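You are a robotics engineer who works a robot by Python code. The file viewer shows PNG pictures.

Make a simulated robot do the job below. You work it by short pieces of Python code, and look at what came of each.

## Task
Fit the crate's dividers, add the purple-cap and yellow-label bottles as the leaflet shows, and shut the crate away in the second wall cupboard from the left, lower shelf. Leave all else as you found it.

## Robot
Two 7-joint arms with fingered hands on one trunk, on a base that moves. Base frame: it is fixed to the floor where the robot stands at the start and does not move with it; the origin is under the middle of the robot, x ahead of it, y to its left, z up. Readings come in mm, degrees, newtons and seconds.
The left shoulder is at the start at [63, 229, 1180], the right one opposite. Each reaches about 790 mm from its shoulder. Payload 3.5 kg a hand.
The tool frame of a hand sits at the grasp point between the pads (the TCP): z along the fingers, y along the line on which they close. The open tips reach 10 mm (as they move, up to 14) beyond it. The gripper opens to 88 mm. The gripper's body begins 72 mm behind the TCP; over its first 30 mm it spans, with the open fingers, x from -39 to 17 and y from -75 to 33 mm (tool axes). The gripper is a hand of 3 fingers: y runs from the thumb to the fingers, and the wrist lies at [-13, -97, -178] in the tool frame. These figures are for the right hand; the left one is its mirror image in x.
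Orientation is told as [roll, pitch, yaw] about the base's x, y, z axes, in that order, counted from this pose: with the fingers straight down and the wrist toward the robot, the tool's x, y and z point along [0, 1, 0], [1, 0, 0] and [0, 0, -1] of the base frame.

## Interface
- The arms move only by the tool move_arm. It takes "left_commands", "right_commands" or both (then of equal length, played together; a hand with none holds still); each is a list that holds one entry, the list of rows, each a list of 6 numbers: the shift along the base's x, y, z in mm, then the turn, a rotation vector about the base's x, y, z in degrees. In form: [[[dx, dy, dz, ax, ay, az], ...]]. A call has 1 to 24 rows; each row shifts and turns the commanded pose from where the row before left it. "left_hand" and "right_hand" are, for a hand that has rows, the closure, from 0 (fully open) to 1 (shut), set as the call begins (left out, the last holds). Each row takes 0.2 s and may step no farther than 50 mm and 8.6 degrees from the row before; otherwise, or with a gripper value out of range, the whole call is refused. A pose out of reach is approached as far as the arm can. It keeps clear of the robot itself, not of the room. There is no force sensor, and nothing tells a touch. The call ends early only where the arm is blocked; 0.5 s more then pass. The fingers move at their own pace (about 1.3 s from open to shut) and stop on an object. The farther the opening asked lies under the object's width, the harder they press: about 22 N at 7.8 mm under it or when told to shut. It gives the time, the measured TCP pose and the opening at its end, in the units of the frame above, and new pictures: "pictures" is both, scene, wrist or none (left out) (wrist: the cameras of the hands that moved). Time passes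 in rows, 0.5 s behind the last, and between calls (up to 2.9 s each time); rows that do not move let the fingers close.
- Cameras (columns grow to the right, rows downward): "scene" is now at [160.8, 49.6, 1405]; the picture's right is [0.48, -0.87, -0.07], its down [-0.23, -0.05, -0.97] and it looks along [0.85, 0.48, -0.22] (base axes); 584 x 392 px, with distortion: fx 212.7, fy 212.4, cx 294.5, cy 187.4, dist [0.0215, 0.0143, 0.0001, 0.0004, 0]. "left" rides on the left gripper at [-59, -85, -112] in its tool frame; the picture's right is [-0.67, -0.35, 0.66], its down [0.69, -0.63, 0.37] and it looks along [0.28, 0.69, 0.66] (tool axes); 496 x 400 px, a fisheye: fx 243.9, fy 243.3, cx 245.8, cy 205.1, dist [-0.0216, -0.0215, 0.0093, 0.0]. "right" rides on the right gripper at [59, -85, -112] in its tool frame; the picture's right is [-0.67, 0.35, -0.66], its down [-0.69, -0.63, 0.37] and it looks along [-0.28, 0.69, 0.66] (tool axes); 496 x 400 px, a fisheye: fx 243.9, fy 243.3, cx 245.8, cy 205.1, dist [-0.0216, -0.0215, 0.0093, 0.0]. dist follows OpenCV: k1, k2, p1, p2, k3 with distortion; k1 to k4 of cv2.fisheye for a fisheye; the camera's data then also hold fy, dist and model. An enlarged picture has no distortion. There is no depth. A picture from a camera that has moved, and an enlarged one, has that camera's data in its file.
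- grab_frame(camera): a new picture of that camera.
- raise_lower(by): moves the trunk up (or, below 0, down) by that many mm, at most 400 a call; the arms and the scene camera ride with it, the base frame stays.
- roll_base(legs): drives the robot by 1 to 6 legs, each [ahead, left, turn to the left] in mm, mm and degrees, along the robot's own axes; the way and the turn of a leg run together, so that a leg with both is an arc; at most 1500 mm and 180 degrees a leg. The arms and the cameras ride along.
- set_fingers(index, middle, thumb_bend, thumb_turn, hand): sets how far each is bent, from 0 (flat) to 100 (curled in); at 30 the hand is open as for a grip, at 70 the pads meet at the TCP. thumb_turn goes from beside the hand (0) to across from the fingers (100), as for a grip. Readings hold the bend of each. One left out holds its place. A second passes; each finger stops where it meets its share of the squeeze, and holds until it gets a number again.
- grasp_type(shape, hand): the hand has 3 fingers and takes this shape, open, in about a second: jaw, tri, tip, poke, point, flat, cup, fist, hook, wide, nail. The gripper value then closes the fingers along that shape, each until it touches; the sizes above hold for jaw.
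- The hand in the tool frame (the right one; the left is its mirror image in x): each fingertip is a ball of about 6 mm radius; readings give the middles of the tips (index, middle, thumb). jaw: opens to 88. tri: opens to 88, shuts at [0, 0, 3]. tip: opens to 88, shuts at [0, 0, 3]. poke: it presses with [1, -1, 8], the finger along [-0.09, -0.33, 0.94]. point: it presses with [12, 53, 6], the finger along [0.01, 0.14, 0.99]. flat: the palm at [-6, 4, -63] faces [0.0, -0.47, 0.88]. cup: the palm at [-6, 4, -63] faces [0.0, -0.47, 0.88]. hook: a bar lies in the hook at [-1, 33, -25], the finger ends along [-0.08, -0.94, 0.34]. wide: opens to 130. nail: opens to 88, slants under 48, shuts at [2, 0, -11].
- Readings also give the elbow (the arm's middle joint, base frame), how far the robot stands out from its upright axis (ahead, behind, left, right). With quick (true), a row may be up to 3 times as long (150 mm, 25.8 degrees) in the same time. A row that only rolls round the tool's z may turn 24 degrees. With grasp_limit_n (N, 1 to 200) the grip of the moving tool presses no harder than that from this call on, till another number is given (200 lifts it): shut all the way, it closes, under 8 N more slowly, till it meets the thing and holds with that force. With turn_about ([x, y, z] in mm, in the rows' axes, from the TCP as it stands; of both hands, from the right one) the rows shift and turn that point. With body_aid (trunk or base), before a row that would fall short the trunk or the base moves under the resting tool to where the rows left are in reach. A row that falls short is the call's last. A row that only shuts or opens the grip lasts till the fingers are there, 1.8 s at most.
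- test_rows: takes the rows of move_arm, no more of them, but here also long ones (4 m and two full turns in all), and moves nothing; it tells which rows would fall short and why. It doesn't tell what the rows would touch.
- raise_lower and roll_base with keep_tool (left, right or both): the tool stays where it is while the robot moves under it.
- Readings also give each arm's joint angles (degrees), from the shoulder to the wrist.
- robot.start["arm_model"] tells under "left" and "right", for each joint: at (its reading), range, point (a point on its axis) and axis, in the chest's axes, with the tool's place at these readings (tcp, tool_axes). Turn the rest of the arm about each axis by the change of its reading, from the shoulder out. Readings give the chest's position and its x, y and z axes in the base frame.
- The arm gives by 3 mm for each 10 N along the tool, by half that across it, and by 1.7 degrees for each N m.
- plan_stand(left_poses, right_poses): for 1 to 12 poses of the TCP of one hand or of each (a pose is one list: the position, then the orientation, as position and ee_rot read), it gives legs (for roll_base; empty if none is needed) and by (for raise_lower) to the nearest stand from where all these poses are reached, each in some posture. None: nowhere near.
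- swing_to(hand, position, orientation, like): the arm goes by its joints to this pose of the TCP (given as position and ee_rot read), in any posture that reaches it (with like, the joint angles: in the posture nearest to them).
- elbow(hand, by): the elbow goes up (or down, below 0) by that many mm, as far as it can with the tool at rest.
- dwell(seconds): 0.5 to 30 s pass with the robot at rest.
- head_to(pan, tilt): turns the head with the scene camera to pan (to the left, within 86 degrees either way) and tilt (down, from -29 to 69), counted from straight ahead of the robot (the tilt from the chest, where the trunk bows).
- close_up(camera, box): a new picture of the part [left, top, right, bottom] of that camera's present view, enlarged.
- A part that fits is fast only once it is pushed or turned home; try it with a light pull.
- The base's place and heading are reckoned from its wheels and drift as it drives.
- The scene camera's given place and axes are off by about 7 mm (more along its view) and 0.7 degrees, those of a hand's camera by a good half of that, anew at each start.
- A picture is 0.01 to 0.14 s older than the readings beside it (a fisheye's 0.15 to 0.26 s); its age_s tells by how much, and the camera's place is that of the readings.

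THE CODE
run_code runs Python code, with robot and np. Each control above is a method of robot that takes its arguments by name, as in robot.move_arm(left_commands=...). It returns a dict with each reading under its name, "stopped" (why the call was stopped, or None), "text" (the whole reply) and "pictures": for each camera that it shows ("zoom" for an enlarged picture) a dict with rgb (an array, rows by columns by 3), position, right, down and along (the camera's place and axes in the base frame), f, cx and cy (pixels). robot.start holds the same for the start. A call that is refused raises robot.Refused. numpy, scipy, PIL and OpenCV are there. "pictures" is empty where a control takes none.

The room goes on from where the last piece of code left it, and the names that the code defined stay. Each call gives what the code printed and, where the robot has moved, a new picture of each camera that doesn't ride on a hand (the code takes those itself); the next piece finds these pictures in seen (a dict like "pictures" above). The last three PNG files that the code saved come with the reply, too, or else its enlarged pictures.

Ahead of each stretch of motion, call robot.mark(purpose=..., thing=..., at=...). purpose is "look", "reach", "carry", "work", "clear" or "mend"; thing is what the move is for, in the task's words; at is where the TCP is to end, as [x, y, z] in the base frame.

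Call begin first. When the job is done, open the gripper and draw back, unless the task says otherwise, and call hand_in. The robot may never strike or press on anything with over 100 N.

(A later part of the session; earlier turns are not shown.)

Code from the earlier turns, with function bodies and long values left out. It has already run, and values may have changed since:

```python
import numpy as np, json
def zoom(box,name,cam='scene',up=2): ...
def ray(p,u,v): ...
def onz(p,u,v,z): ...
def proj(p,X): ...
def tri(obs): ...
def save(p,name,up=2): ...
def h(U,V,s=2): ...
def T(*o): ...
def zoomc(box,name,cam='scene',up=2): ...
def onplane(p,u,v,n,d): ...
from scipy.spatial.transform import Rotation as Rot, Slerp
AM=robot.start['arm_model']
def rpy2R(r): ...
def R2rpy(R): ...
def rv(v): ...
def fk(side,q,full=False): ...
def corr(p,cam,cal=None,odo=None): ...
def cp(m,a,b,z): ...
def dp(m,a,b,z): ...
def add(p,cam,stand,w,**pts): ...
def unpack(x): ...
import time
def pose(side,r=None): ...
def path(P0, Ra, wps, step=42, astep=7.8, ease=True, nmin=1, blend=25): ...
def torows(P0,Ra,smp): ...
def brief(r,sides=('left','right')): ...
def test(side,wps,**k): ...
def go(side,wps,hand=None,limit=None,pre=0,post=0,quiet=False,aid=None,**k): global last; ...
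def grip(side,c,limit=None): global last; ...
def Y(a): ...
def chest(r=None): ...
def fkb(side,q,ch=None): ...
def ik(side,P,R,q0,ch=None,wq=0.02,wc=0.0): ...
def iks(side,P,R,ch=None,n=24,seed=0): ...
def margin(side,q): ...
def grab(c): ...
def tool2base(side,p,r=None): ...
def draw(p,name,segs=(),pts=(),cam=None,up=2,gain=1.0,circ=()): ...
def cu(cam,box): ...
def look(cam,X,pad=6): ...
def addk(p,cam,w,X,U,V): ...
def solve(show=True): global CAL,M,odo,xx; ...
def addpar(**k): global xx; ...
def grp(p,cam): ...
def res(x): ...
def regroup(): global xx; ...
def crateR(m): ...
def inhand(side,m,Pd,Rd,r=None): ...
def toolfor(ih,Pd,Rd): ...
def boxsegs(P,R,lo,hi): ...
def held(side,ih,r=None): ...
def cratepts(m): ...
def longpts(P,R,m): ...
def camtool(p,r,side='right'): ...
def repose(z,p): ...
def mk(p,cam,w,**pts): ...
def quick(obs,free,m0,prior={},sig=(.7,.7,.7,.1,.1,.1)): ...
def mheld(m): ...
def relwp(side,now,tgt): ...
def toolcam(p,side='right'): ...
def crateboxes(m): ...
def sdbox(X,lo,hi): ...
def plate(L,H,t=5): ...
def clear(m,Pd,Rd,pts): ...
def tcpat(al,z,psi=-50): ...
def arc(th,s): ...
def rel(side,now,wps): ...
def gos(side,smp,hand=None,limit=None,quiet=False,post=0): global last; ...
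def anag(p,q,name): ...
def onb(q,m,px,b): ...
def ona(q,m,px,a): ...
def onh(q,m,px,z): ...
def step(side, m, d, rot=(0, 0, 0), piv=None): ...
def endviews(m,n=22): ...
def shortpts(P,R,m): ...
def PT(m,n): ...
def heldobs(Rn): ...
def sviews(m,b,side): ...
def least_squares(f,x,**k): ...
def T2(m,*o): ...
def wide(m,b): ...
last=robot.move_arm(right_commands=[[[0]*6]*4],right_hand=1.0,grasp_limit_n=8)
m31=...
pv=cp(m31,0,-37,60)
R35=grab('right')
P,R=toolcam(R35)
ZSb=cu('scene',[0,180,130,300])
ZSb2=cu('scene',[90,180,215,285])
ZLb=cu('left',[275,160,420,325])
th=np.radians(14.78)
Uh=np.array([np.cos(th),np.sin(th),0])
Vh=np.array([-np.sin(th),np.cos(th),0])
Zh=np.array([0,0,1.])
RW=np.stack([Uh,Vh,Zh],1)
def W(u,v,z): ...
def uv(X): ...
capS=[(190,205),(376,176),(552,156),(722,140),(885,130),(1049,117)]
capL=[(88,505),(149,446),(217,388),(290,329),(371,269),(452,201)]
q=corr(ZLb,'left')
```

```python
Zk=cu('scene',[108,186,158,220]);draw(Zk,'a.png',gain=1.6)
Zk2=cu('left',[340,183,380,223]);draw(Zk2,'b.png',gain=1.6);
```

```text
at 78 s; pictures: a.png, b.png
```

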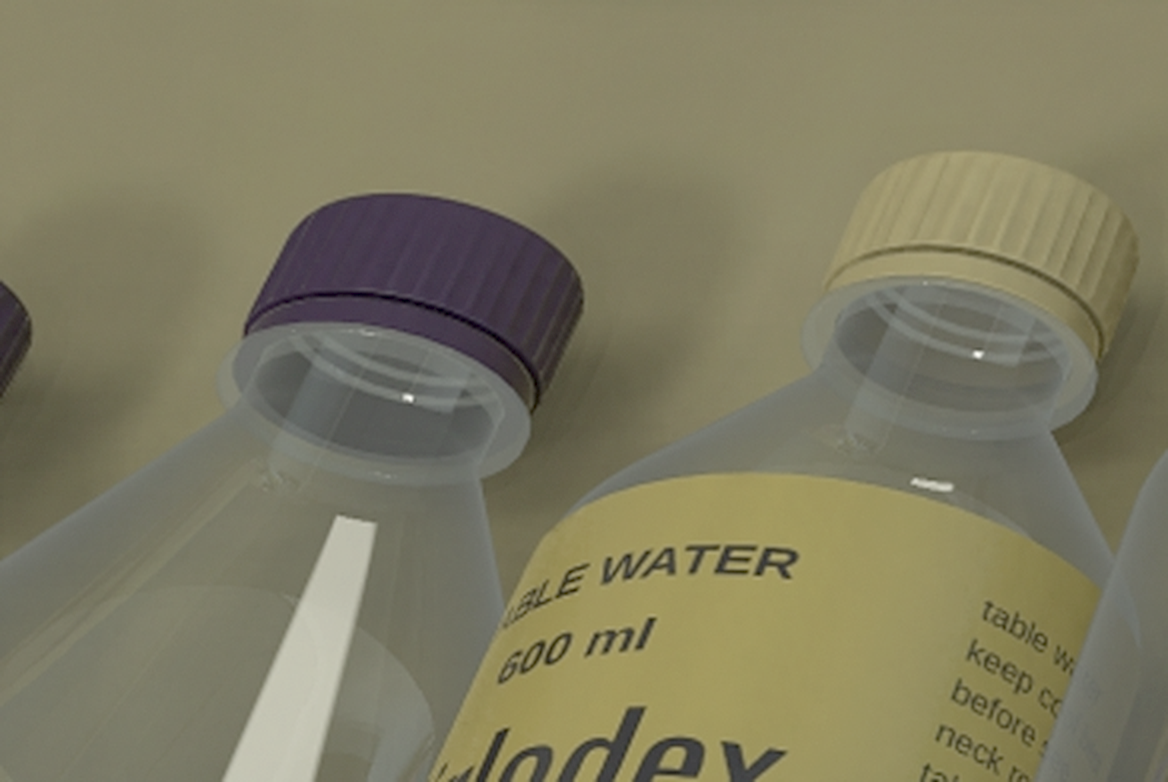

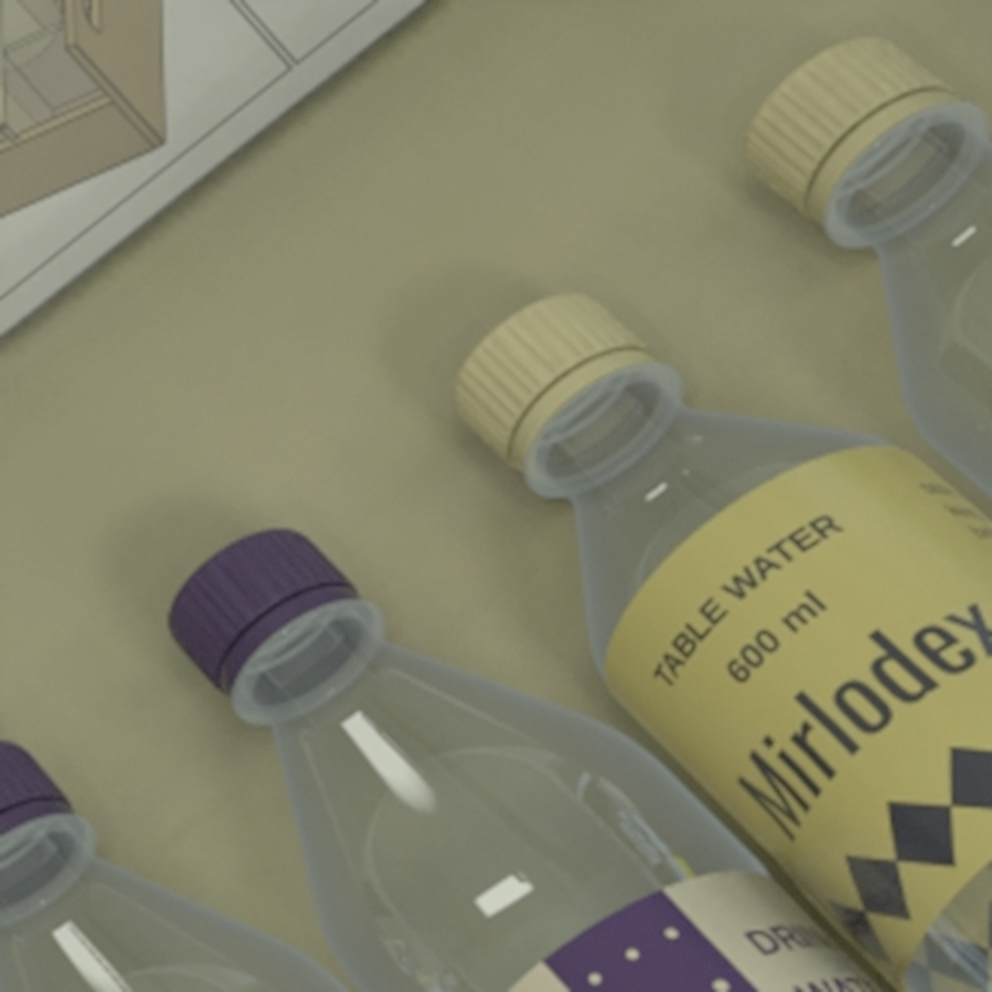

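```python
th=np.radians(11.75);Uh=np.array([np.cos(th),np.sin(th),0]);Vh=np.array([-np.sin(th),np.cos(th),0]);RW=np.stack([Uh,Vh,Zh],1)
print('crate',uv(cp(m31,0,0,0)),'base',uv([419.3,117.3,0]))
Pk=W(800,-330,1180)
P,R=pose('right')
wp=[(P+[0,0,75],R),(cp(m31,-35,-60,200),Y(-58)),(Pk,Y(35))]
test('right',wp)
robot.mark(purpose='clear',thing='second short divider',at=list(Pk))
grip('right',0.58)
go('right',wp)
ZS36=look('scene',cratepts(m31),6);draw(ZS36,'a.png',cam='scene',pts=cratepts(m31)+[cp(m31,a,s*37+b,82) for a in(-74.5,74.5) for b in(-2.5,2.5) for s in(1,-1)]+[cp(m31,-2.5,b,82) for b in(112,-112)],gain=1.5);
```

```text
crate [938.5  50.5 819.9] base [434.4  29.5   0. ]
17 rows: right hand would fall short: row 16, 17 (row 16: joint 7 at its end (1 is at the shoulder); short by 29.0 mm and 7.0 degrees; another posture of the arm reaches the last pose; with body_aid the robot looks for a place from which the rows are in reach)
right fingertips at the last pose, as now bent (base frame): [[854.0, -152.0, 1175.0], [862.0, -164.0, 1175.0], [846.0, -164.0, 1177.0]]
t 79.6 stopped: None
  right [894.4, 197.0, 885.9] [3.0, -2.5, -72.7] gap 37.0 q [104.5, 17.1, -101.7, 79.2, -133.5, 126.2, -55.4] elb [828.5, 26.5, 1183.1]
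  chest [434.7, 119.1, 1150.7] base [419.3, 117.3, 14.6]
  tips [[5.0, 24.5, 2.9], [-9.5, 25.5, 3.3], [0.5, -25.2, 2.5]] [53.0, 53.0, 53.0, 100.0]
t 84.5 stopped: None
  right [853.0, -115.8, 1161.2] [0.4, 0.3, 23.2] gap 37.0 q [103.9, 120.8, -64.5, 132.7, -98.1, 85.0, -171.9] elb [588.8, -374.1, 1261.3]
  chest [435.3, 116.5, 1148.4] base [419.3, 117.3, 14.6]
at 84 s; pictures: scene, a.png
```

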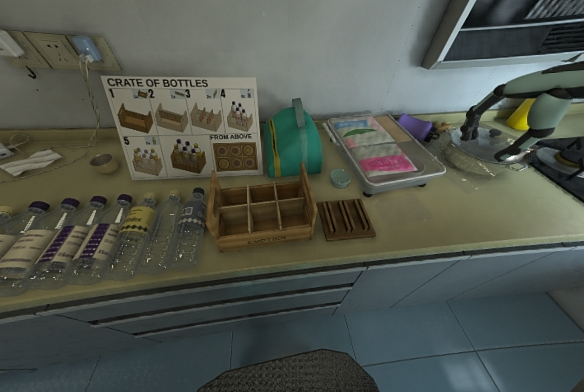

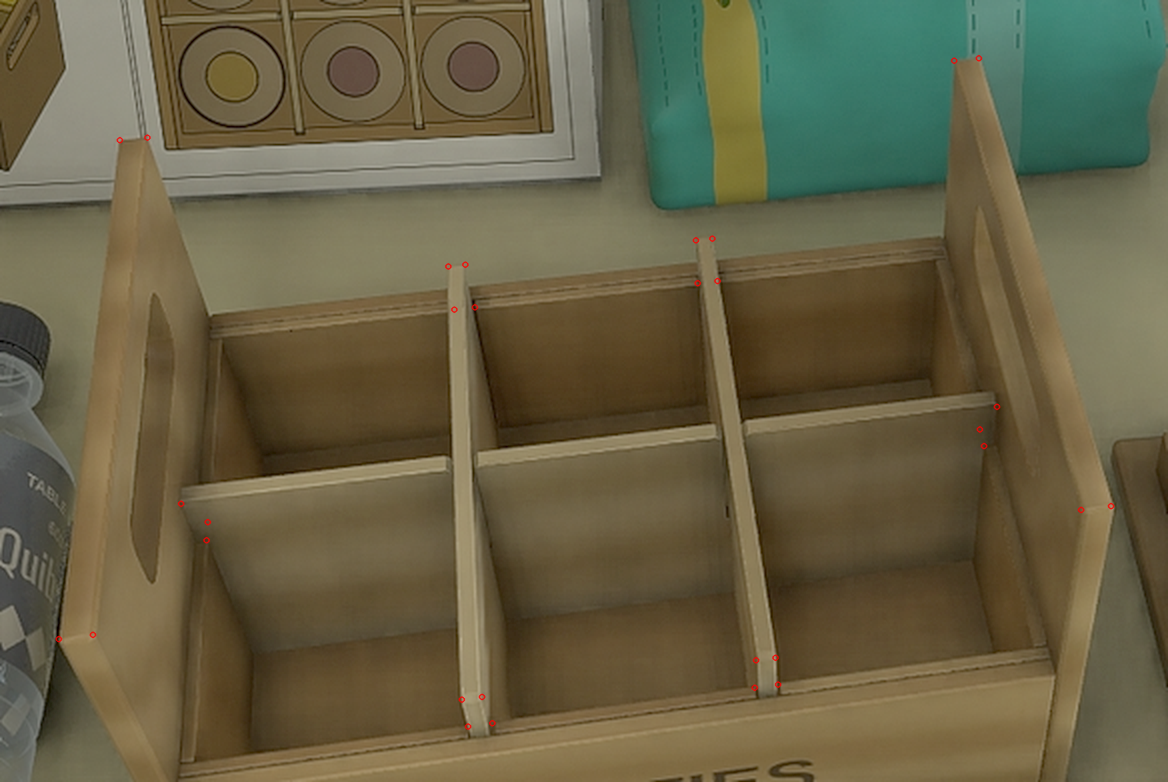

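```python
def drive(u,v,hd=11.75,keep=None):
    global last
    x,y,h0=last['robot x, y, heading'];d=W(u,v,0)-[x,y,0];dh=hd-h0
    loc=rv([0,0,-(h0+dh/2)])@d
    k={'keep_tool':keep} if keep else {}
    last=robot.roll_base(legs=[[float(loc[0]),float(loc[1]),float(dh)]],**k);brief(last)
    x,y,h0=last['robot x, y, heading'];print('  base uv',uv([x,y,0]),h0,last['stands out'])
def head(p,t):
    global last
    last=robot.head_to(pan=p,tilt=t)
robot.mark(purpose='reach',thing='purple-cap bottle',at=list(W(1022,632,853)))
drive(490,150)
head(14,40)
S40=grab('scene')
```

```text
t 86.4 stopped: None
  left [685.7, 739.1, 1418.4] [0.0, 0.2, 11.8] gap 87.5 q [163.2, 23.3, 90.3, 75.4, -65.6, -133.8, -20.1] elb [594.2, 482.6, 1457.3]
  right [872.8, -6.3, 1162.4] [0.4, 0.3, 20.3] gap 37.0 q [103.9, 120.9, -64.6, 132.7, -98.0, 84.9, -171.9] elb [595.2, -253.4, 1259.0]
  chest [465.2, 247.4, 1149.1] base [451.2, 244.7, 11.7]
  base uv [491.6 147.7   0. ] 11.7 [416.0, 258.0, 504.0, 594.0]
at 88 s; pictures: scene
```

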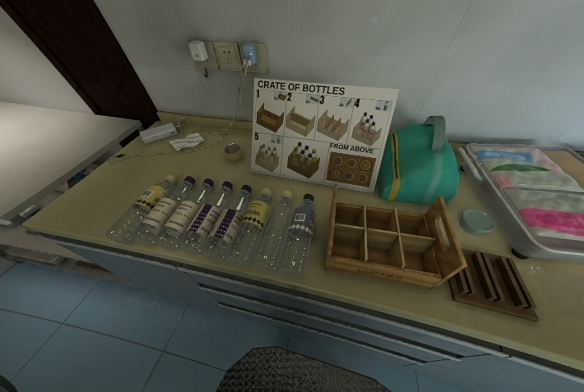

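```python
ZS40=look('scene',cratepts(m31),6);draw(ZS40,'a.png',cam='scene',pts=cratepts(m31),gain=1.5)
ZS40b=cu('scene',[100,168,285,280]);draw(ZS40b,'b.png',gain=1.3)
ZR40=look('right',cratepts(m31),6);draw(ZR40,'c.png',cam='right',pts=cratepts(m31),gain=1.5);
```

```text
at 88 s; pictures: a.png, b.png, c.png
```

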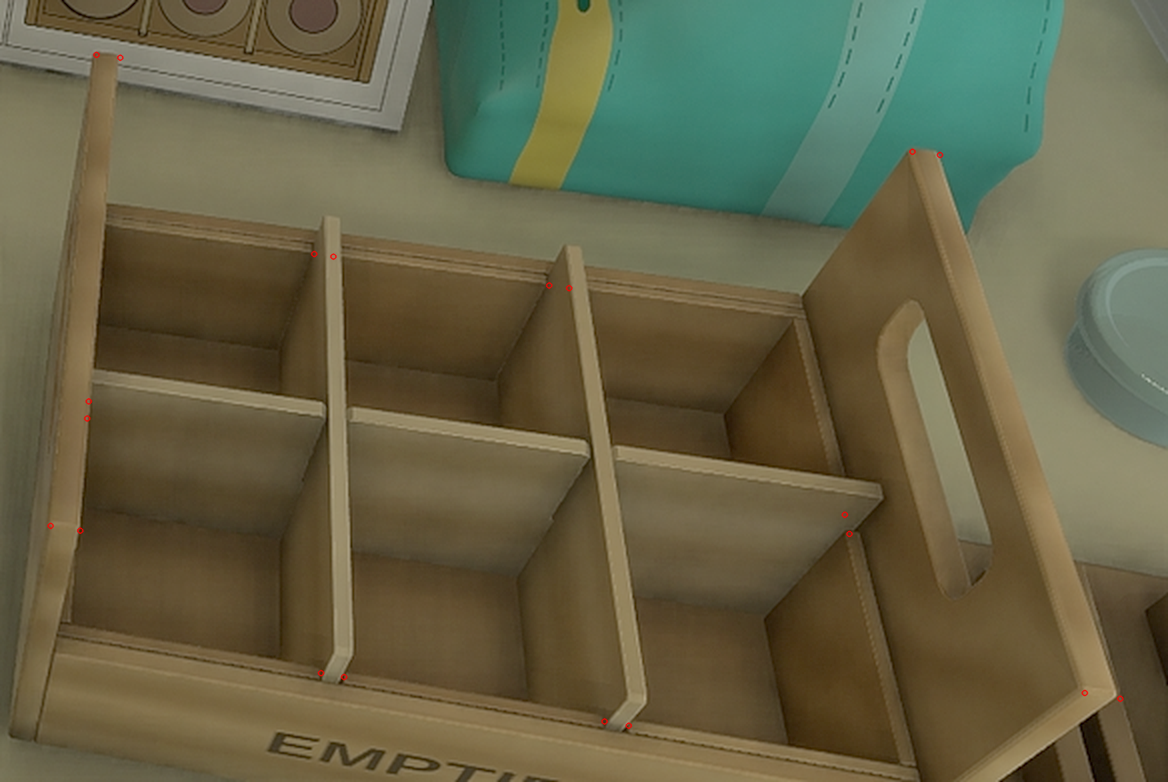

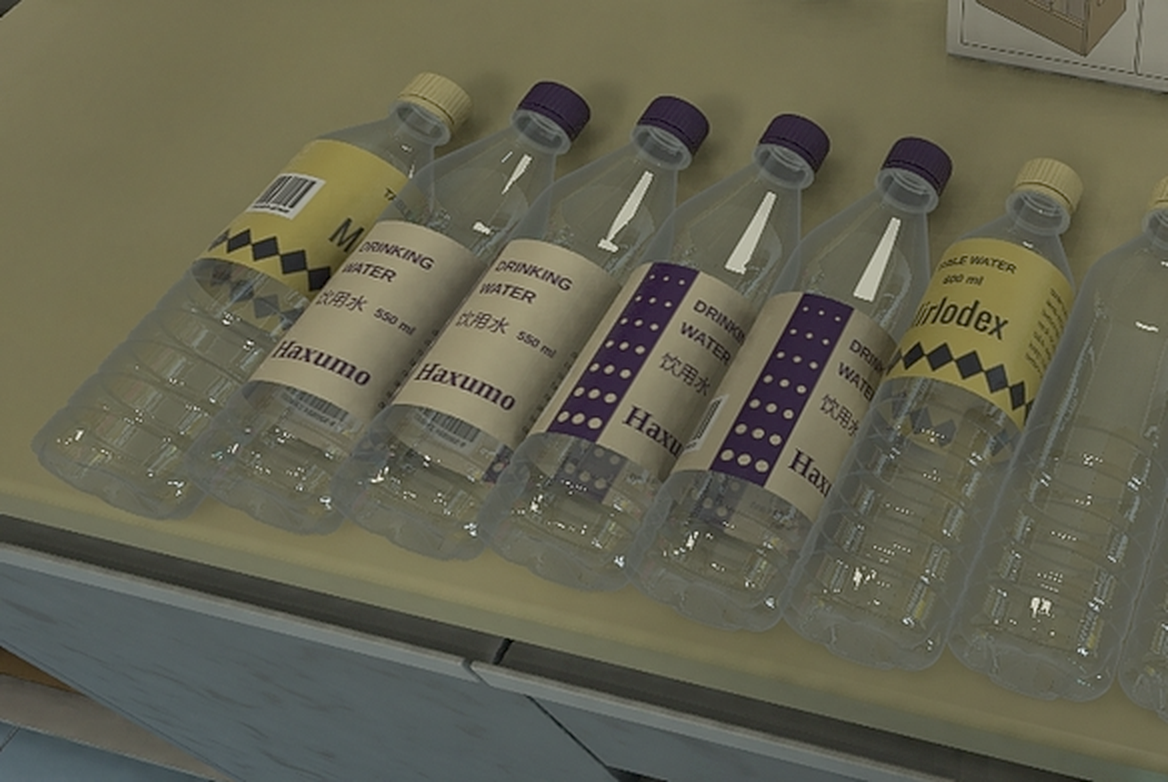

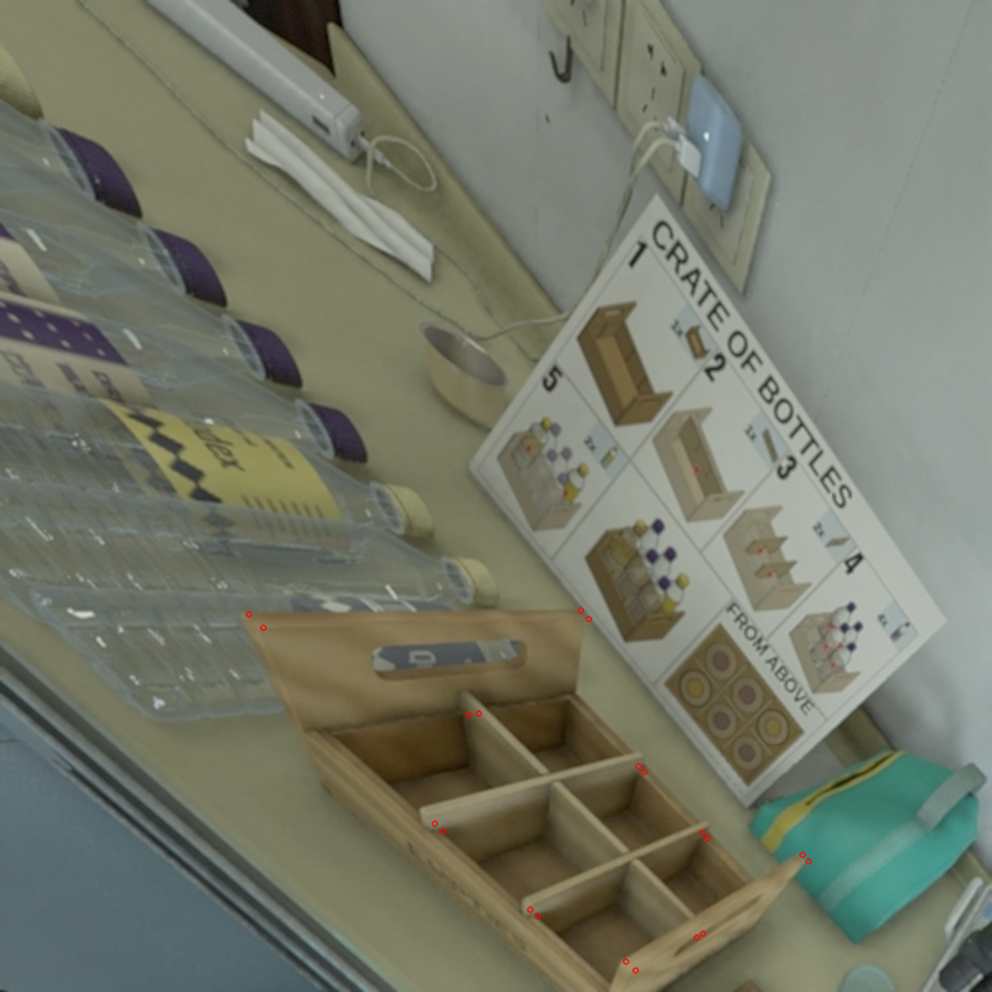

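```python
o40=mk(ZS40,'scene',1,top_BL_o=(93,53),top_BL_i=(119,55),top_FL_o=(47,521),top_FL_i=(79,525),top_BR_i=(911,148),top_BR_o=(938,152),top_FR_i=(1083,688),top_FR_o=(1118,693),bot_FL_o=(9,737),bot_FL_i=(36,742),wall_BR=(802,295))
m40=quick(o40,['cx','cy','yaw'],dict(m31,z0=820),sig=(.5,.5,.5,.07,.07,.07))
print(uv(cp(m40,0,0,0)))
q=corr(ZS40b,'scene')
CAP=[onz(q,*h(*p),852.5) for p in[(434,105),(551,114),(672,130),(793,148),(917,171),(1047,191)]]
print([uv(c) for c in CAP])
def rings(cap,ax,L=230,prof=None):
    ax=ax/np.linalg.norm(ax);e1=np.cross(ax,[.3,.5,.8]);e1/=np.linalg.norm(e1);e2=np.cross(ax,e1);S=[]
    for s_,r_ in prof or [(9,15.5),(-9,15.5),(-90,32),(-(L-9-12),32),(-(L-9),22)]:
        t=np.linspace(0,6.2832,17);X=cap+ax*s_+r_*(np.cos(t)[:,None]*e1+np.sin(t)[:,None]*e2)
        S+=list(zip(X[:-1],X[1:]))
    return S
S=sum([rings(c,Uh) for c in CAP],[])
draw(ZS40b,'a.png',cam='scene',segs=S,gain=1.3)
ZL40=look('left',CAP+[c-Uh*230 for c in CAP],12);draw(ZL40,'b.png',cam='left',segs=S,gain=1.3);
```

```text
{'cx': (909.28, 0.78), 'cy': (241.39, 0.83), 'yaw': (14.79, 0.1)}
rms 0.66 []
[939.4  51.2 820. ]
[array([1016.4,  702.1,  852.5]), array([1023.8,  638.6,  852.5]), array([1027.2,  571.9,  852.5]), array([1029.2,  506.6,  852.5]), array([1028.5,  440.6,  852.5]), array([1030.2,  374.8,  852.5])]
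at 88 s; pictures: a.png, b.png
```

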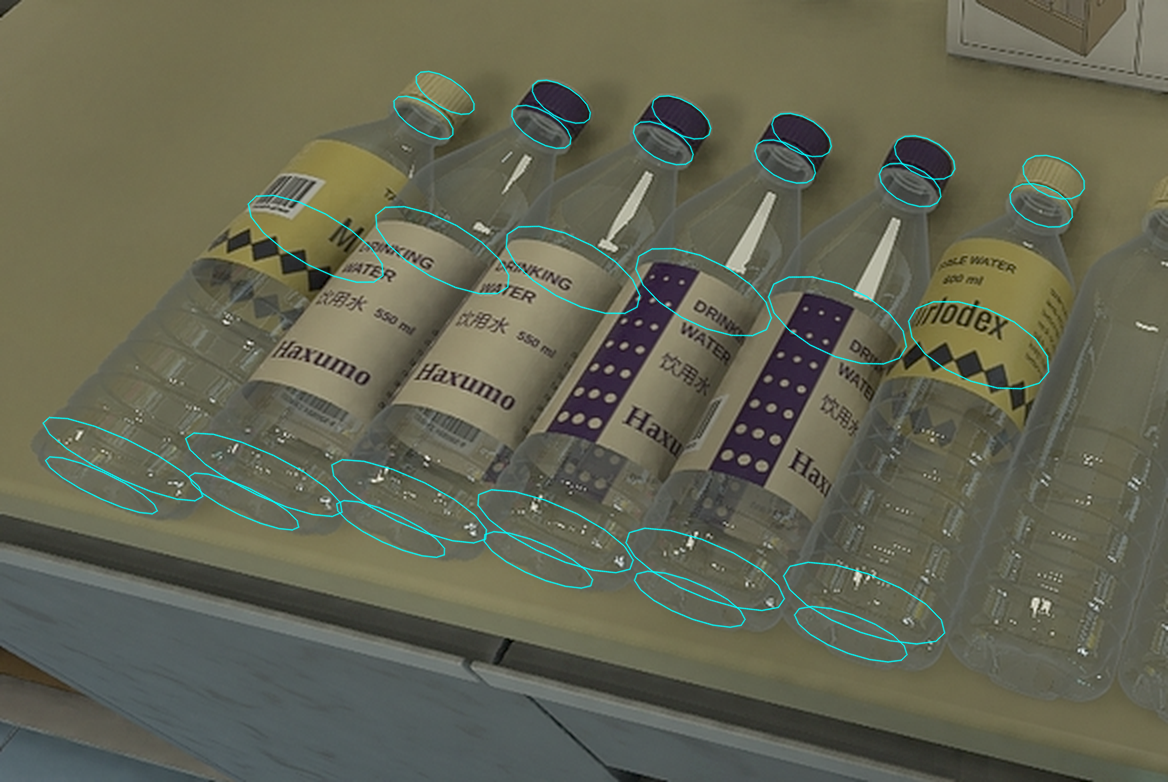

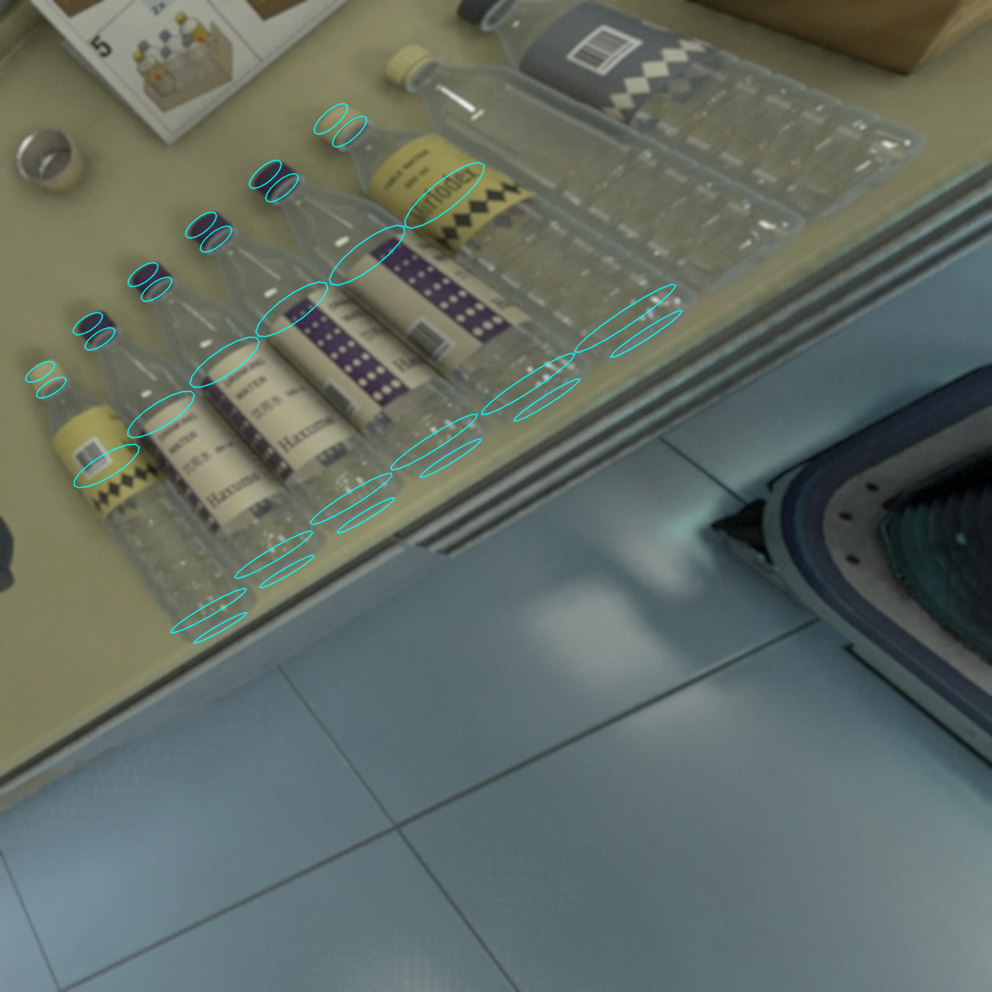

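```python
def Rfrom(z,x):
    z=np.array(z,float);z/=np.linalg.norm(z);x=np.array(x,float);x-=z*(x@z);x/=np.linalg.norm(x);return np.stack([x,np.cross(z,x),z],1)
def Rpick(rho): return rv(Uh*rho)@Y(11.75+90)
def Rplace(phi): return Rfrom(rv([0,0,-phi])@Uh,-Zh)
CELL={'FR':(-37.2,-74),'FM':(-37.2,0),'FL':(-37.2,74),'BR':(37.2,-74),'BM':(37.2,0),'BL':(37.2,74)}
def simulate(side,smp,q0=None,ch=None,every=2):
    q=np.array(q0 if q0 is not None else last[side+'_joint angles'],float)
    for i,(P,R) in enumerate(smp):
        q,e=ik(side,P,R,q,ch,wq=0.05,wc=1.5)
        if i%every==0 or i==len(smp)-1 or e>2: print(i,uv(P).round(0),q.round(0),'m',round(margin(side,q)),'e',round(e,1),'elb',uv(fkb(side,q,ch)[2][3]).round(0))
    return q
def carrywps(cap,R0_,cell,phi,L=229):
    top=cp(m40,*CELL[cell],0);R1=Rplace(phi)
    sl=Slerp([0,1],Rot.from_matrix([R0_,R1]));r=lambda t:sl(t).as_matrix()
    zc=820+139+18+(L-9)
    mid=W(uv(top)[0]+10,max(uv(top)[1]+120,215),zc)
    return [(cap+[0,0,50],r(.04)),(cap+W(-15,-20,170),r(.33)),((cap+W(-15,-20,0))*.4*[1,1,0]+mid*.6*[1,1,0]+[0,0,zc-45],r(.72)),(mid,r(.96)),(top+[0,0,zc-820],R1),(top+[0,0,82+14+L-9],R1)]
R0_=Rpick(10);P,R=pose('left')
w0=[(CAP[1]+W(-20,0,200),rv([0,0,-15])@R0_),(CAP[1]+[0,0,55],R0_)]
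test('left',w0+[(CAP[1],R0_)])
q=simulate('left',path(P,R,w0+[(CAP[1],R0_)]),every=4)
for cell,phi in[('FR',55)]:
    w=carrywps(CAP[1],R0_,cell,phi);w.append((w[-1][0]-[0,0,91],w[-1][1]))
    smp=path(CAP[1],R0_,w);q2=simulate('left',smp,q)
    print([uv(P+R[:,0]*220).round(0).tolist() for P,R in smp])
```

```text
16 rows: every row is in reach
left fingertips at the last pose, as now bent (base frame): [[866.0, 884.0, 859.0], [852.0, 882.0, 858.0], [881.0, 787.0, 843.0]]
0 [ 829.  585. 1400.] [ 158.   21.   88.   80.  -63. -131.  -23.] m 12 e 0.0 elb [ 701.  339. 1441.]
4 [ 902.  607. 1255.] [ 128.    6.   82.  107.  -55. -107.  -24.] m 29 e 0.0 elb [ 816.  290. 1310.]
8 [ 975.  630. 1110.] [102.  -6.  84. 108. -57. -82.   5.] m 17 e 0.0 elb [ 846.  270. 1158.]
12 [1017.  639.  954.] [ 83. -10.  85.  91. -70. -71.  48.] m 13 e 0.0 elb [ 831.  284. 1058.]
15 [1024.  639.  852.] [ 73.  -9.  85.  79. -72. -68.  65.] m 14 e 0.0 elb [ 815.  303. 1009.]
0 [1024.  639.  873.] [ 74.  -9.  85.  82. -69. -69.  61.] m 14 e 0.0 elb [ 818.  298. 1016.]
2 [1019.  632.  940.] [ 81. -11.  85.  97. -52. -74.  43.] m 12 e 0.0 elb [ 826.  284. 1045.]
4 [1012.  623.  999.] [ 88.  -8.  89. 109. -33. -84.  29.] m 15 e 0.0 elb [ 839.  283. 1082.]
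6 [ 999.  577. 1045.] [ 97. -11.  93. 120. -22. -95.  24.] m 12 e 0.0 elb [ 837.  256. 1122.]
8 [ 983.  506. 1083.] [ 108.  -19.   98.  132.  -14. -104.   24.] m 4 e 0.0 elb [ 814.  209. 1157.]
10 [ 967.  436. 1120.] [131. -23. 117. 142. -14. -99.  13.] m 0 e 0.2 elb [ 766.  164. 1239.]
12 [ 950.  364. 1155.] [162. -13. 147. 144. -20. -81.  -8.] m 0 e 13.8 elb [ 683.  170. 1362.]
13 [ 942.  326. 1166.] [164. -21. 147. 144. -16. -87.   3.] m 0 e 25.9 elb [ 667.  139. 1333.]
14 [ 933.  288. 1177.] [164. -23. 147. 144.  -9. -98.   9.] m 0 e 37.9 elb [ 664.  133. 1326.]
15 [ 924.  249. 1187.] [ 163.  -23.  147.  144.   -1. -111.   14.] m 0 e 53.0 elb [ 667.  134. 1324.]
16 [ 917.  210. 1196.] [ 163.  -23.  147.  144.    7. -123.   20.] m 0 e 72.0 elb [ 668.  134. 1323.]
17 [ 914.  170. 1197.] [ 164.  -23.  147.  142.    7. -128.   23.] m 0 e 97.5 elb [ 664.  133. 1326.]
18 [ 913.  129. 1197.] [ 164.  -23.  147.  136.    3. -127.   25.] m 0 e 124.6 elb [ 661.  133. 1327.]
19 [ 911.   88. 1197.] [ 165.  -23.  147.  128.   -1. -125.   28.] m 0 e 150.9 elb [ 660.  133. 1328.]
20 [ 909.   48. 1197.] [ 164.  -23.  147.  118.   -7. -120.   32.] m 0 e 175.3 elb [ 661.  133. 1327.]
21 [ 907.    7. 1197.] [ 163.  -23.  147.  103.  -16. -112.   37.] m 0 e 196.1 elb [ 665.  133. 1325.]
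22 [ 906.  -21. 1184.] [ 160.  -23.  147.   91.  -21. -106.   41.] m 0 e 211.9 elb [ 679.  135. 1317.]
23 [ 906.  -25. 1147.] [ 151.  -23.  147.   89.  -12. -110.   35.] m 0 e 225.1 elb [ 710.  141. 1294.]
24 [ 906.  -25. 1106.] [ 139.  -23.  147.   86.    3. -116.   25.] m 0 e 234.6 elb [ 748.  152. 1253.]
25 [ 906.  -25. 1065.] [ 72. -23. 147.   2.  55. -96. -61.] m 0 e 207.8 elb [760. 236. 978.]
26 [ 906.  -25. 1045.] [ 69. -23. 147.   2.  55. -97. -62.] m 0 e 201.0 elb [753. 240. 968.]
[[804.0, 642.0, 868.0], [804.0, 648.0, 891.0], [804.0, 655.0, 899.0], [807.0, 660.0, 906.0], [813.0, 663.0, 913.0], [820.0, 656.0, 919.0], [824.0, 627.0, 922.0], [829.0, 593.0, 925.0], [835.0, 559.0, 929.0], [842.0, 522.0, 934.0], [850.0, 485.0, 940.0], [859.0, 446.0, 948.0], [868.0, 404.0, 955.0], [877.0, 359.0, 958.0], [886.0, 313.0, 963.0], [896.0, 266.0, 970.0], [903.0, 219.0, 976.0], [904.0, 176.0, 977.0], [905.0, 134.0, 977.0], [905.0, 92.0, 977.0], [905.0, 50.0, 977.0], [906.0, 8.0, 977.0], [906.0, -21.0, 964.0], [906.0, -25.0, 927.0], [906.0, -25.0, 886.0], [906.0, -25.0, 845.0], [906.0, -25.0, 825.0]]
at 88 s; pictures: scene
```

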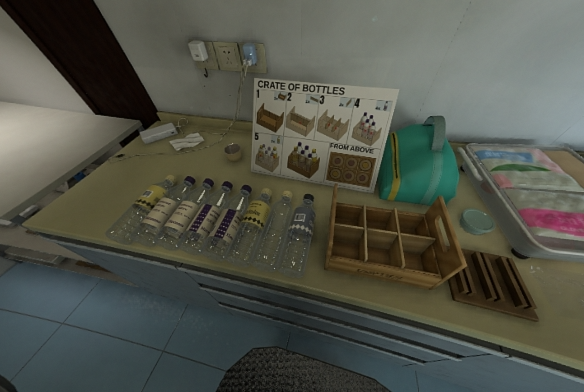

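```python
def rod(a,t):
    K=np.array([[0,-a[2],a[1]],[a[2],0,-a[0]],[-a[1],a[0],0]]);t=np.asarray(t,float)[...,None,None]
    return np.eye(3)+np.sin(t)*K+(1-np.cos(t))*(K@K)
class Arm:
    def __init__(s,side):
        m=AM[side];s.ax=np.array(m['axis']);s.ax/=np.linalg.norm(s.ax,axis=1)[:,None];s.pt=np.array(m['point']);s.at=np.array(m['at']);s.rg=np.array(m['range'])
        s.tcp=np.array(m['tcp']);U_,_,Vt=np.linalg.svd(np.array(m['tool_axes']).T);s.Rt=U_@Vt;s.wl=s.Rt.T@(s.pt[5]-s.tcp)
    def f4(s,q):
        d=np.radians(q-s.at[:4]);R=np.broadcast_to(np.eye(3),(len(q),3,3));t=np.zeros((len(q),3));A=[];Pp=[]
        for i in range(4):
            A.append(R@s.ax[i]);Pp.append(R@s.pt[i]+t);Ri=rod(s.ax[i],d[:,i]);t=np.einsum('nij,nj->ni',R,s.pt[i]-Ri@s.pt[i])+t;R=R@Ri
        return R@s.pt[5]+t,R,A,Pp
    def sols(s,P,R,ch,br):
        C,CR=ch;P=CR.T@(P-C);R=CR.T@R;Wp=P+R@s.wl
        q3=np.arange(-144,145,6.);out=[]
        q=np.concatenate([np.stack([np.full_like(q3,a),np.full_like(q3,b),q3,np.full_like(q3,90)],1) for a,b in[(70,20),(120,60),(30,70)]])
        for it in range(25):
            w,R4,A,Pp=s.f4(q);J=np.stack([np.cross(A[i],w-Pp[i]) for i in(0,1,3)],2)
            e=Wp-w;dq=np.linalg.solve(J.transpose(0,2,1)@J+25*np.eye(3),np.einsum('nij,ni->nj',J,e)[...,None])[...,0]
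            q[:,[0,1,3]]+=np.clip(np.degrees(dq),-20,20)
        w,R4,A,Pp=s.f4(q);ok=np.linalg.norm(Wp-w,axis=1)<1.5
        a5,a6,a7=s.ax[4:];res=[]
        for k in np.where(ok)[0]:
            G=R4[k].T@R@s.Rt.T;v=G@a7;c=a5@a6
            al=(c*(a6@a7)-a5@v)/(c*c-1);be=(c*(a5@v)-a6@a7)/(c*c-1);cr=np.cross(a5,a6);g2=(1-al*al-be*be-2*al*be*c)/(cr@cr)
            if g2<0: continue
            def ang(a,u,w_):
                u=u-a*(a@u);w_=w_-a*(a@w_);return np.arctan2(a@np.cross(u,w_),u@w_)
            for sg in(1,-1):
                z=al*a5+be*a6+sg*np.sqrt(g2)*cr;t6=ang(a6,a7,z);t5=ang(a5,z,v);H_=(rod(a5,t5)@rod(a6,t6)).T@G;t7=ang(a7,a6,H_@a6)
                qq=np.r_[q[k],(s.at[4:]+np.degrees([t5,t6,t7])+180)%360-180]
                if br and np.sign(qq[5])!=br: continue
                mg=np.minimum(qq-s.rg[:,0],s.rg[:,1]-qq).min()
                if mg>0 and not any(np.abs(qq-r_[0]).max()<2 for r_ in res): res.append((qq,mg,C+CR@Pp[3][k]))
        return sorted(res,key=lambda r_:r_[0][2])
ARM={s:Arm(s) for s in('left','right')}
def show(side,smp,br,ch=None,every=1):
    for i,(P,R) in enumerate(smp):
        if i%every and i!=len(smp)-1: continue
        so=ARM[side].sols(P,R,ch or chest(),br)
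        if not so: print(i,uv(P).round(0),'NONE');continue
        b=max(so,key=lambda r_:r_[1]);g=[r_[0][2] for r_ in so if r_[1]>8]
        print(i,uv(P).round(0),'best',b[0].round(0),'m',round(b[1]),'elb',uv(b[2]).round(0),'q3 ok',(min(g),max(g),len(g)) if g else None)
def carrywps(cap,R0_,cell,phi,L=229):
    top=cp(m40,*CELL[cell],0);R1=Rplace(phi)
    sl=Slerp([0,1],Rot.from_matrix([R0_,R1]));r=lambda t:sl(t).as_matrix()
    zc=820+139+16+(L-9);u,v,_=uv(cap);ut,vt,_=uv(top)
    return [(cap+[0,0,55],r(.04)),(W(u+5,v-10,1030),r(.38)),(W(1035,min(v-60,.5*(v+270)),1140),r(.75)),(W(1000,max(vt+110,240),zc),r(.97)),(top+[0,0,zc-820],R1),(top+[0,0,82+14+L-9],R1)]
w=carrywps(CAP[1],R0_,'FR',60);w.append((w[-1][0]-[0,0,91],w[-1][1]))
smp=path(CAP[1],R0_,w);t0=time.time();show('left',[(CAP[1],R0_)]+smp,-1,every=2);print(time.time()-t0)
print([uv(P+R[:,0]*220).round(0).tolist() for P,R in smp])
```

```text
0 [1024.  639.  852.] best [  41.   18.   18.   78.    4. -123.  109.] m 41 elb [743. 461. 923.] q3 ok (np.float64(-138.0), np.float64(138.0), 47)
2 [1024.  638.  911.] best [  43.   17.   24.   87.    7. -127.  101.] m 37 elb [753. 455. 930.] q3 ok (np.float64(-138.0), np.float64(138.0), 47)
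4 [1026.  634.  963.] best [  47.   13.   36.   99.   12. -125.   88.] m 36 elb [767. 436. 938.] q3 ok (np.float64(-138.0), np.float64(138.0), 47)
6 [1028.  630. 1015.] best [  31.   61.    6.  103.   73. -118.  131.] m 41 elb [ 670.  637. 1028.] q3 ok (np.float64(-138.0), np.float64(138.0), 47)
8 [1030.  582. 1059.] best [ 25.  80.   0. 111.  79. -88. 135.] m 33 elb [ 629.  674. 1107.] q3 ok (np.float64(-138.0), np.float64(138.0), 48)
10 [1033.  515. 1102.] best [ 24.  84.   0. 118.  75. -72. 138.] m 26 elb [ 622.  678. 1126.] q3 ok (np.float64(-138.0), np.float64(138.0), 47)
12 [1033.  446. 1141.] best [ 29.  77.   0. 124.  68. -67. 142.] m 20 elb [ 643.  668. 1096.] q3 ok (np.float64(-66.0), np.float64(138.0), 30)
14 [1021.  367. 1162.] best [ -19.  134.   24.  127.   15.  -36. -139.] m 13 elb [ 635.  598. 1337.] q3 ok (np.float64(-138.0), np.float64(138.0), 17)
16 [1008.  287. 1183.] best [ -53.  133.   66.  129.   21.  -52. -145.] m 13 elb [ 678.  606. 1291.] q3 ok (np.float64(-18.0), np.float64(66.0), 9)
18 [ 989.  208. 1195.] best [  44.   -8.    0.  136.   36. -100.  116.] m 8 elb [735. 315. 914.] q3 ok None
20 [ 961.  129. 1195.] best [ 44. -10. -18. 135.  19. -98. 126.] m 9 elb [728. 297. 914.] q3 ok (np.float64(-30.0), np.float64(-18.0), 3)
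22 [ 933.   50. 1195.] best [  53.   -3.  -36.  129.   12. -103.  151.] m 15 elb [767. 310. 944.] q3 ok (np.float64(-126.0), np.float64(-36.0), 13)
24 [ 908.  -20. 1186.] best [  91.   15.  -66.  121.   38. -123. -147.] m 23 elb [ 861.  340. 1126.] q3 ok (np.float64(-114.0), np.float64(-60.0), 10)
26 [ 906.  -25. 1108.] best [ 140.    8. -114.  118.   61. -111.  -86.] m 26 elb [ 779.  238. 1331.] q3 ok (np.float64(-120.0), np.float64(-54.0), 10)
28 [ 906.  -25. 1045.] best [ 114.    8. -108.  114.   50. -126.  -96.] m 30 elb [ 843.  274. 1215.] q3 ok (np.float64(-126.0), np.float64(-54.0), 10)
2.0816690921783447
[[804.0, 642.0, 869.0], [805.0, 649.0, 893.0], [810.0, 660.0, 900.0], [817.0, 669.0, 903.0], [828.0, 675.0, 906.0], [841.0, 680.0, 910.0], [857.0, 669.0, 913.0], [875.0, 638.0, 915.0], [895.0, 604.0, 918.0], [916.0, 568.0, 923.0], [938.0, 529.0, 930.0], [957.0, 487.0, 939.0], [965.0, 442.0, 944.0], [971.0, 396.0, 950.0], [978.0, 350.0, 957.0], [984.0, 303.0, 965.0], [988.0, 256.0, 973.0], [981.0, 213.0, 975.0], [968.0, 173.0, 975.0], [955.0, 133.0, 975.0], [943.0, 92.0, 975.0], [930.0, 52.0, 975.0], [918.0, 12.0, 975.0], [908.0, -19.0, 966.0], [906.0, -25.0, 929.0], [906.0, -25.0, 888.0], [906.0, -25.0, 846.0], [906.0, -25.0, 825.0]]
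at 88 s; pictures: none, as the robot has not moved
```

```python
def carrywps(cap,R0_,cell,phi,L=229,hov=14):
    top=cp(m40,*CELL[cell],0);R1=Rplace(phi)
    sl=Slerp([0,1],Rot.from_matrix([R0_,R1]));r=lambda t:sl(t).as_matrix()
    zc=820+139+16+(L-9);u,v,_=uv(cap);ut,vt,_=uv(top)
    return [(cap+[0,0,55],r(.03)),(W(u-5,v-25,1020),r(.33)),(W(1000,min(v-80,.5*(v+230)),1135),r(.70)),(W(.5*(ut+985),max(vt+110,235),zc),r(.95)),(top+[0,0,zc-820],R1),(top+[0,0,82+hov+L-9],R1)]
for phi in(95,115):
    w=carrywps(CAP[1],R0_,'FR',phi);w.append((w[-1][0]-[0,0,91],w[-1][1]))
    smp=path(CAP[1],R0_,w);print(phi);show('left',[(CAP[1],R0_)]+smp,-1,every=3)
    print([uv(P+R[:,0]*220).round(0).tolist() for P,R in smp])
```

```text
95
0 [1024.  639.  852.] best [  41.   18.   18.   78.    4. -123.  109.] m 41 elb [743. 461. 923.] q3 ok (np.float64(-138.0), np.float64(138.0), 47)
3 [1023.  633.  933.] best [  46.   15.   30.   92.   10. -128.   93.] m 36 elb [762. 445. 935.] q3 ok (np.float64(-138.0), np.float64(138.0), 47)
6 [1020.  618. 1000.] best [  33.   66.    0.  100.   84. -119.  129.] m 43 elb [ 672.  646. 1052.] q3 ok (np.float64(-138.0), np.float64(138.0), 47)
9 [1013.  554. 1058.] best [ 26.  84.   0. 107.  97. -85. 118.] m 37 elb [ 625.  677. 1126.] q3 ok (np.float64(-138.0), np.float64(138.0), 41)
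12 [1004.  468. 1113.] best [ 23.  92.   0. 113. 107. -57. 104.] m 31 elb [ 609.  681. 1162.] q3 ok (np.float64(-138.0), np.float64(138.0), 37)
15 [ 981.  366. 1156.] best [ 30.  79.   0. 121. 103. -52. 106.] m 23 elb [ 643.  670. 1106.] q3 ok (np.float64(-138.0), np.float64(138.0), 34)
18 [ 950.  252. 1190.] best [-45. 129.  54. 123. -74. -16. -76.] m 18 elb [ 656.  617. 1295.] q3 ok (np.float64(-138.0), np.float64(66.0), 33)
21 [ 930.  131. 1195.] best [ 46.  -1.   0. 131.  73. -98. 113.] m 13 elb [753. 347. 921.] q3 ok (np.float64(-138.0), np.float64(6.0), 21)
24 [ 911.    9. 1195.] best [ 52.   1. -24. 123.  47. -76. 121.] m 21 elb [773. 338. 942.] q3 ok (np.float64(-138.0), np.float64(-18.0), 17)
27 [ 906.  -25. 1107.] best [ 48.  11. -42. 118.  28. -51. 128.] m 26 elb [764. 388. 928.] q3 ok (np.float64(-138.0), np.float64(-30.0), 16)
29 [ 906.  -25. 1045.] best [ 37.   7. -42. 114.  27. -42. 113.] m 30 elb [712. 383. 889.] q3 ok (np.float64(-138.0), np.float64(-30.0), 16)
[[804.0, 642.0, 870.0], [804.0, 650.0, 898.0], [806.0, 661.0, 908.0], [810.0, 671.0, 914.0], [816.0, 680.0, 918.0], [825.0, 686.0, 923.0], [835.0, 684.0, 926.0], [845.0, 665.0, 927.0], [857.0, 640.0, 928.0], [870.0, 612.0, 930.0], [884.0, 581.0, 933.0], [898.0, 548.0, 937.0], [912.0, 512.0, 943.0], [919.0, 469.0, 947.0], [923.0, 421.0, 951.0], [927.0, 373.0, 956.0], [930.0, 323.0, 963.0], [932.0, 273.0, 971.0], [931.0, 226.0, 976.0], [927.0, 183.0, 975.0], [923.0, 140.0, 975.0], [918.0, 97.0, 975.0], [914.0, 54.0, 975.0], [910.0, 11.0, 975.0], [907.0, -20.0, 964.0], [906.0, -25.0, 928.0], [906.0, -25.0, 887.0], [906.0, -25.0, 846.0], [906.0, -25.0, 825.0]]
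115
0 [1024.  639.  852.] best [  41.   18.   18.   78.    4. -123.  109.] m 41 elb [743. 461. 923.] q3 ok (np.float64(-138.0), np.float64(138.0), 47)
3 [1023.  633.  931.] best [  46.   16.   30.   91.   12. -129.   92.] m 35 elb [763. 448. 937.] q3 ok (np.float64(-138.0), np.float64(138.0), 47)
6 [1020.  620.  992.] best [  35.   70.   -6.   96.   88. -115.  125.] m 47 elb [ 673.  652. 1073.] q3 ok (np.float64(-138.0), np.float64(138.0), 47)
9 [1014.  572. 1047.] best [ 31.  78.   0.  98. 104. -96. 108.] m 46 elb [ 646.  669. 1106.] q3 ok (np.float64(-138.0), np.float64(138.0), 40)
12 [1006.  493. 1097.] best [ 31.  81.   0. 101. 120. -79.  94.] m 43 elb [ 640.  673. 1121.] q3 ok (np.float64(-138.0), np.float64(138.0), 35)
15 [ 992.  406. 1143.] best [ 38.  57.  12. 104. 123. -94.  98.] m 40 elb [ 701.  621. 1029.] q3 ok (np.float64(-48.0), np.float64(138.0), 18)
18 [ 961.  292. 1178.] best [ 42.  54.   0. 113. 123. -71.  89.] m 31 elb [ 723.  602. 1023.] q3 ok (np.float64(-138.0), np.float64(60.0), 20)
21 [ 936.  173. 1195.] best [ 49.  23.   0. 117. 106. -82.  97.] m 27 elb [777. 464. 958.] q3 ok (np.float64(-138.0), np.float64(24.0), 25)
24 [ 918.   51. 1195.] best [ 53.   7. -12. 114.  86. -76.  98.] m 30 elb [786. 372. 952.] q3 ok (np.float64(-138.0), np.float64(0.0), 23)
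27 [ 906.  -25. 1148.] best [ 59.  16. -36. 108.  72. -43.  96.] m 36 elb [806. 401. 978.] q3 ok (np.float64(-138.0), np.float64(-18.0), 20)
30 [ 906.  -25. 1045.] best [ 52.  21. -48. 103.  76. -24.  77.] m 41 elb [783. 430. 953.] q3 ok (np.float64(-138.0), np.float64(-18.0), 21)
[[804.0, 643.0, 871.0], [804.0, 652.0, 900.0], [806.0, 665.0, 911.0], [810.0, 677.0, 918.0], [816.0, 688.0, 924.0], [824.0, 696.0, 928.0], [833.0, 702.0, 932.0], [844.0, 693.0, 934.0], [854.0, 673.0, 935.0], [866.0, 649.0, 935.0], [879.0, 623.0, 936.0], [892.0, 595.0, 938.0], [906.0, 563.0, 942.0], [919.0, 528.0, 946.0], [926.0, 485.0, 949.0], [929.0, 435.0, 952.0], [932.0, 385.0, 957.0], [934.0, 332.0, 963.0], [935.0, 279.0, 971.0], [933.0, 230.0, 976.0], [929.0, 187.0, 976.0], [924.0, 143.0, 975.0], [919.0, 100.0, 975.0], [915.0, 56.0, 975.0], [910.0, 13.0, 975.0], [907.0, -20.0, 965.0], [906.0, -25.0, 928.0], [906.0, -25.0, 887.0], [906.0, -25.0, 846.0], [906.0, -25.0, 825.0]]
at 88 s; pictures: none, as the robot has not moved
```

```python
import inspect
p=grab('scene');draw(p,'a.png',pts=CAP,cam='scene')
p=grab('left');draw(p,'b.png',pts=CAP,cam='left')
p=grab('right');draw(p,'c.png',cam='right')
print(last.keys())
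```

```text
dict_keys(['stopped', 'text', 't', 'left_position', 'left_ee_rot', 'left_finger_gap', 'left_shape', 'left_bend', 'left_fingertips', 'left_joint angles', 'left_elbow', 'right_position', 'right_ee_rot', 'right_finger_gap', 'right_shape', 'right_bend', 'right_fingertips', 'right_joint angles', 'right_elbow', 'trunk travel left (down, up)', 'robot x, y, heading', 'stands out', 'chest position', 'chest axes', 'head pan, tilt', 'pictures'])
at 88 s; pictures: a.png, b.png, c.png
```

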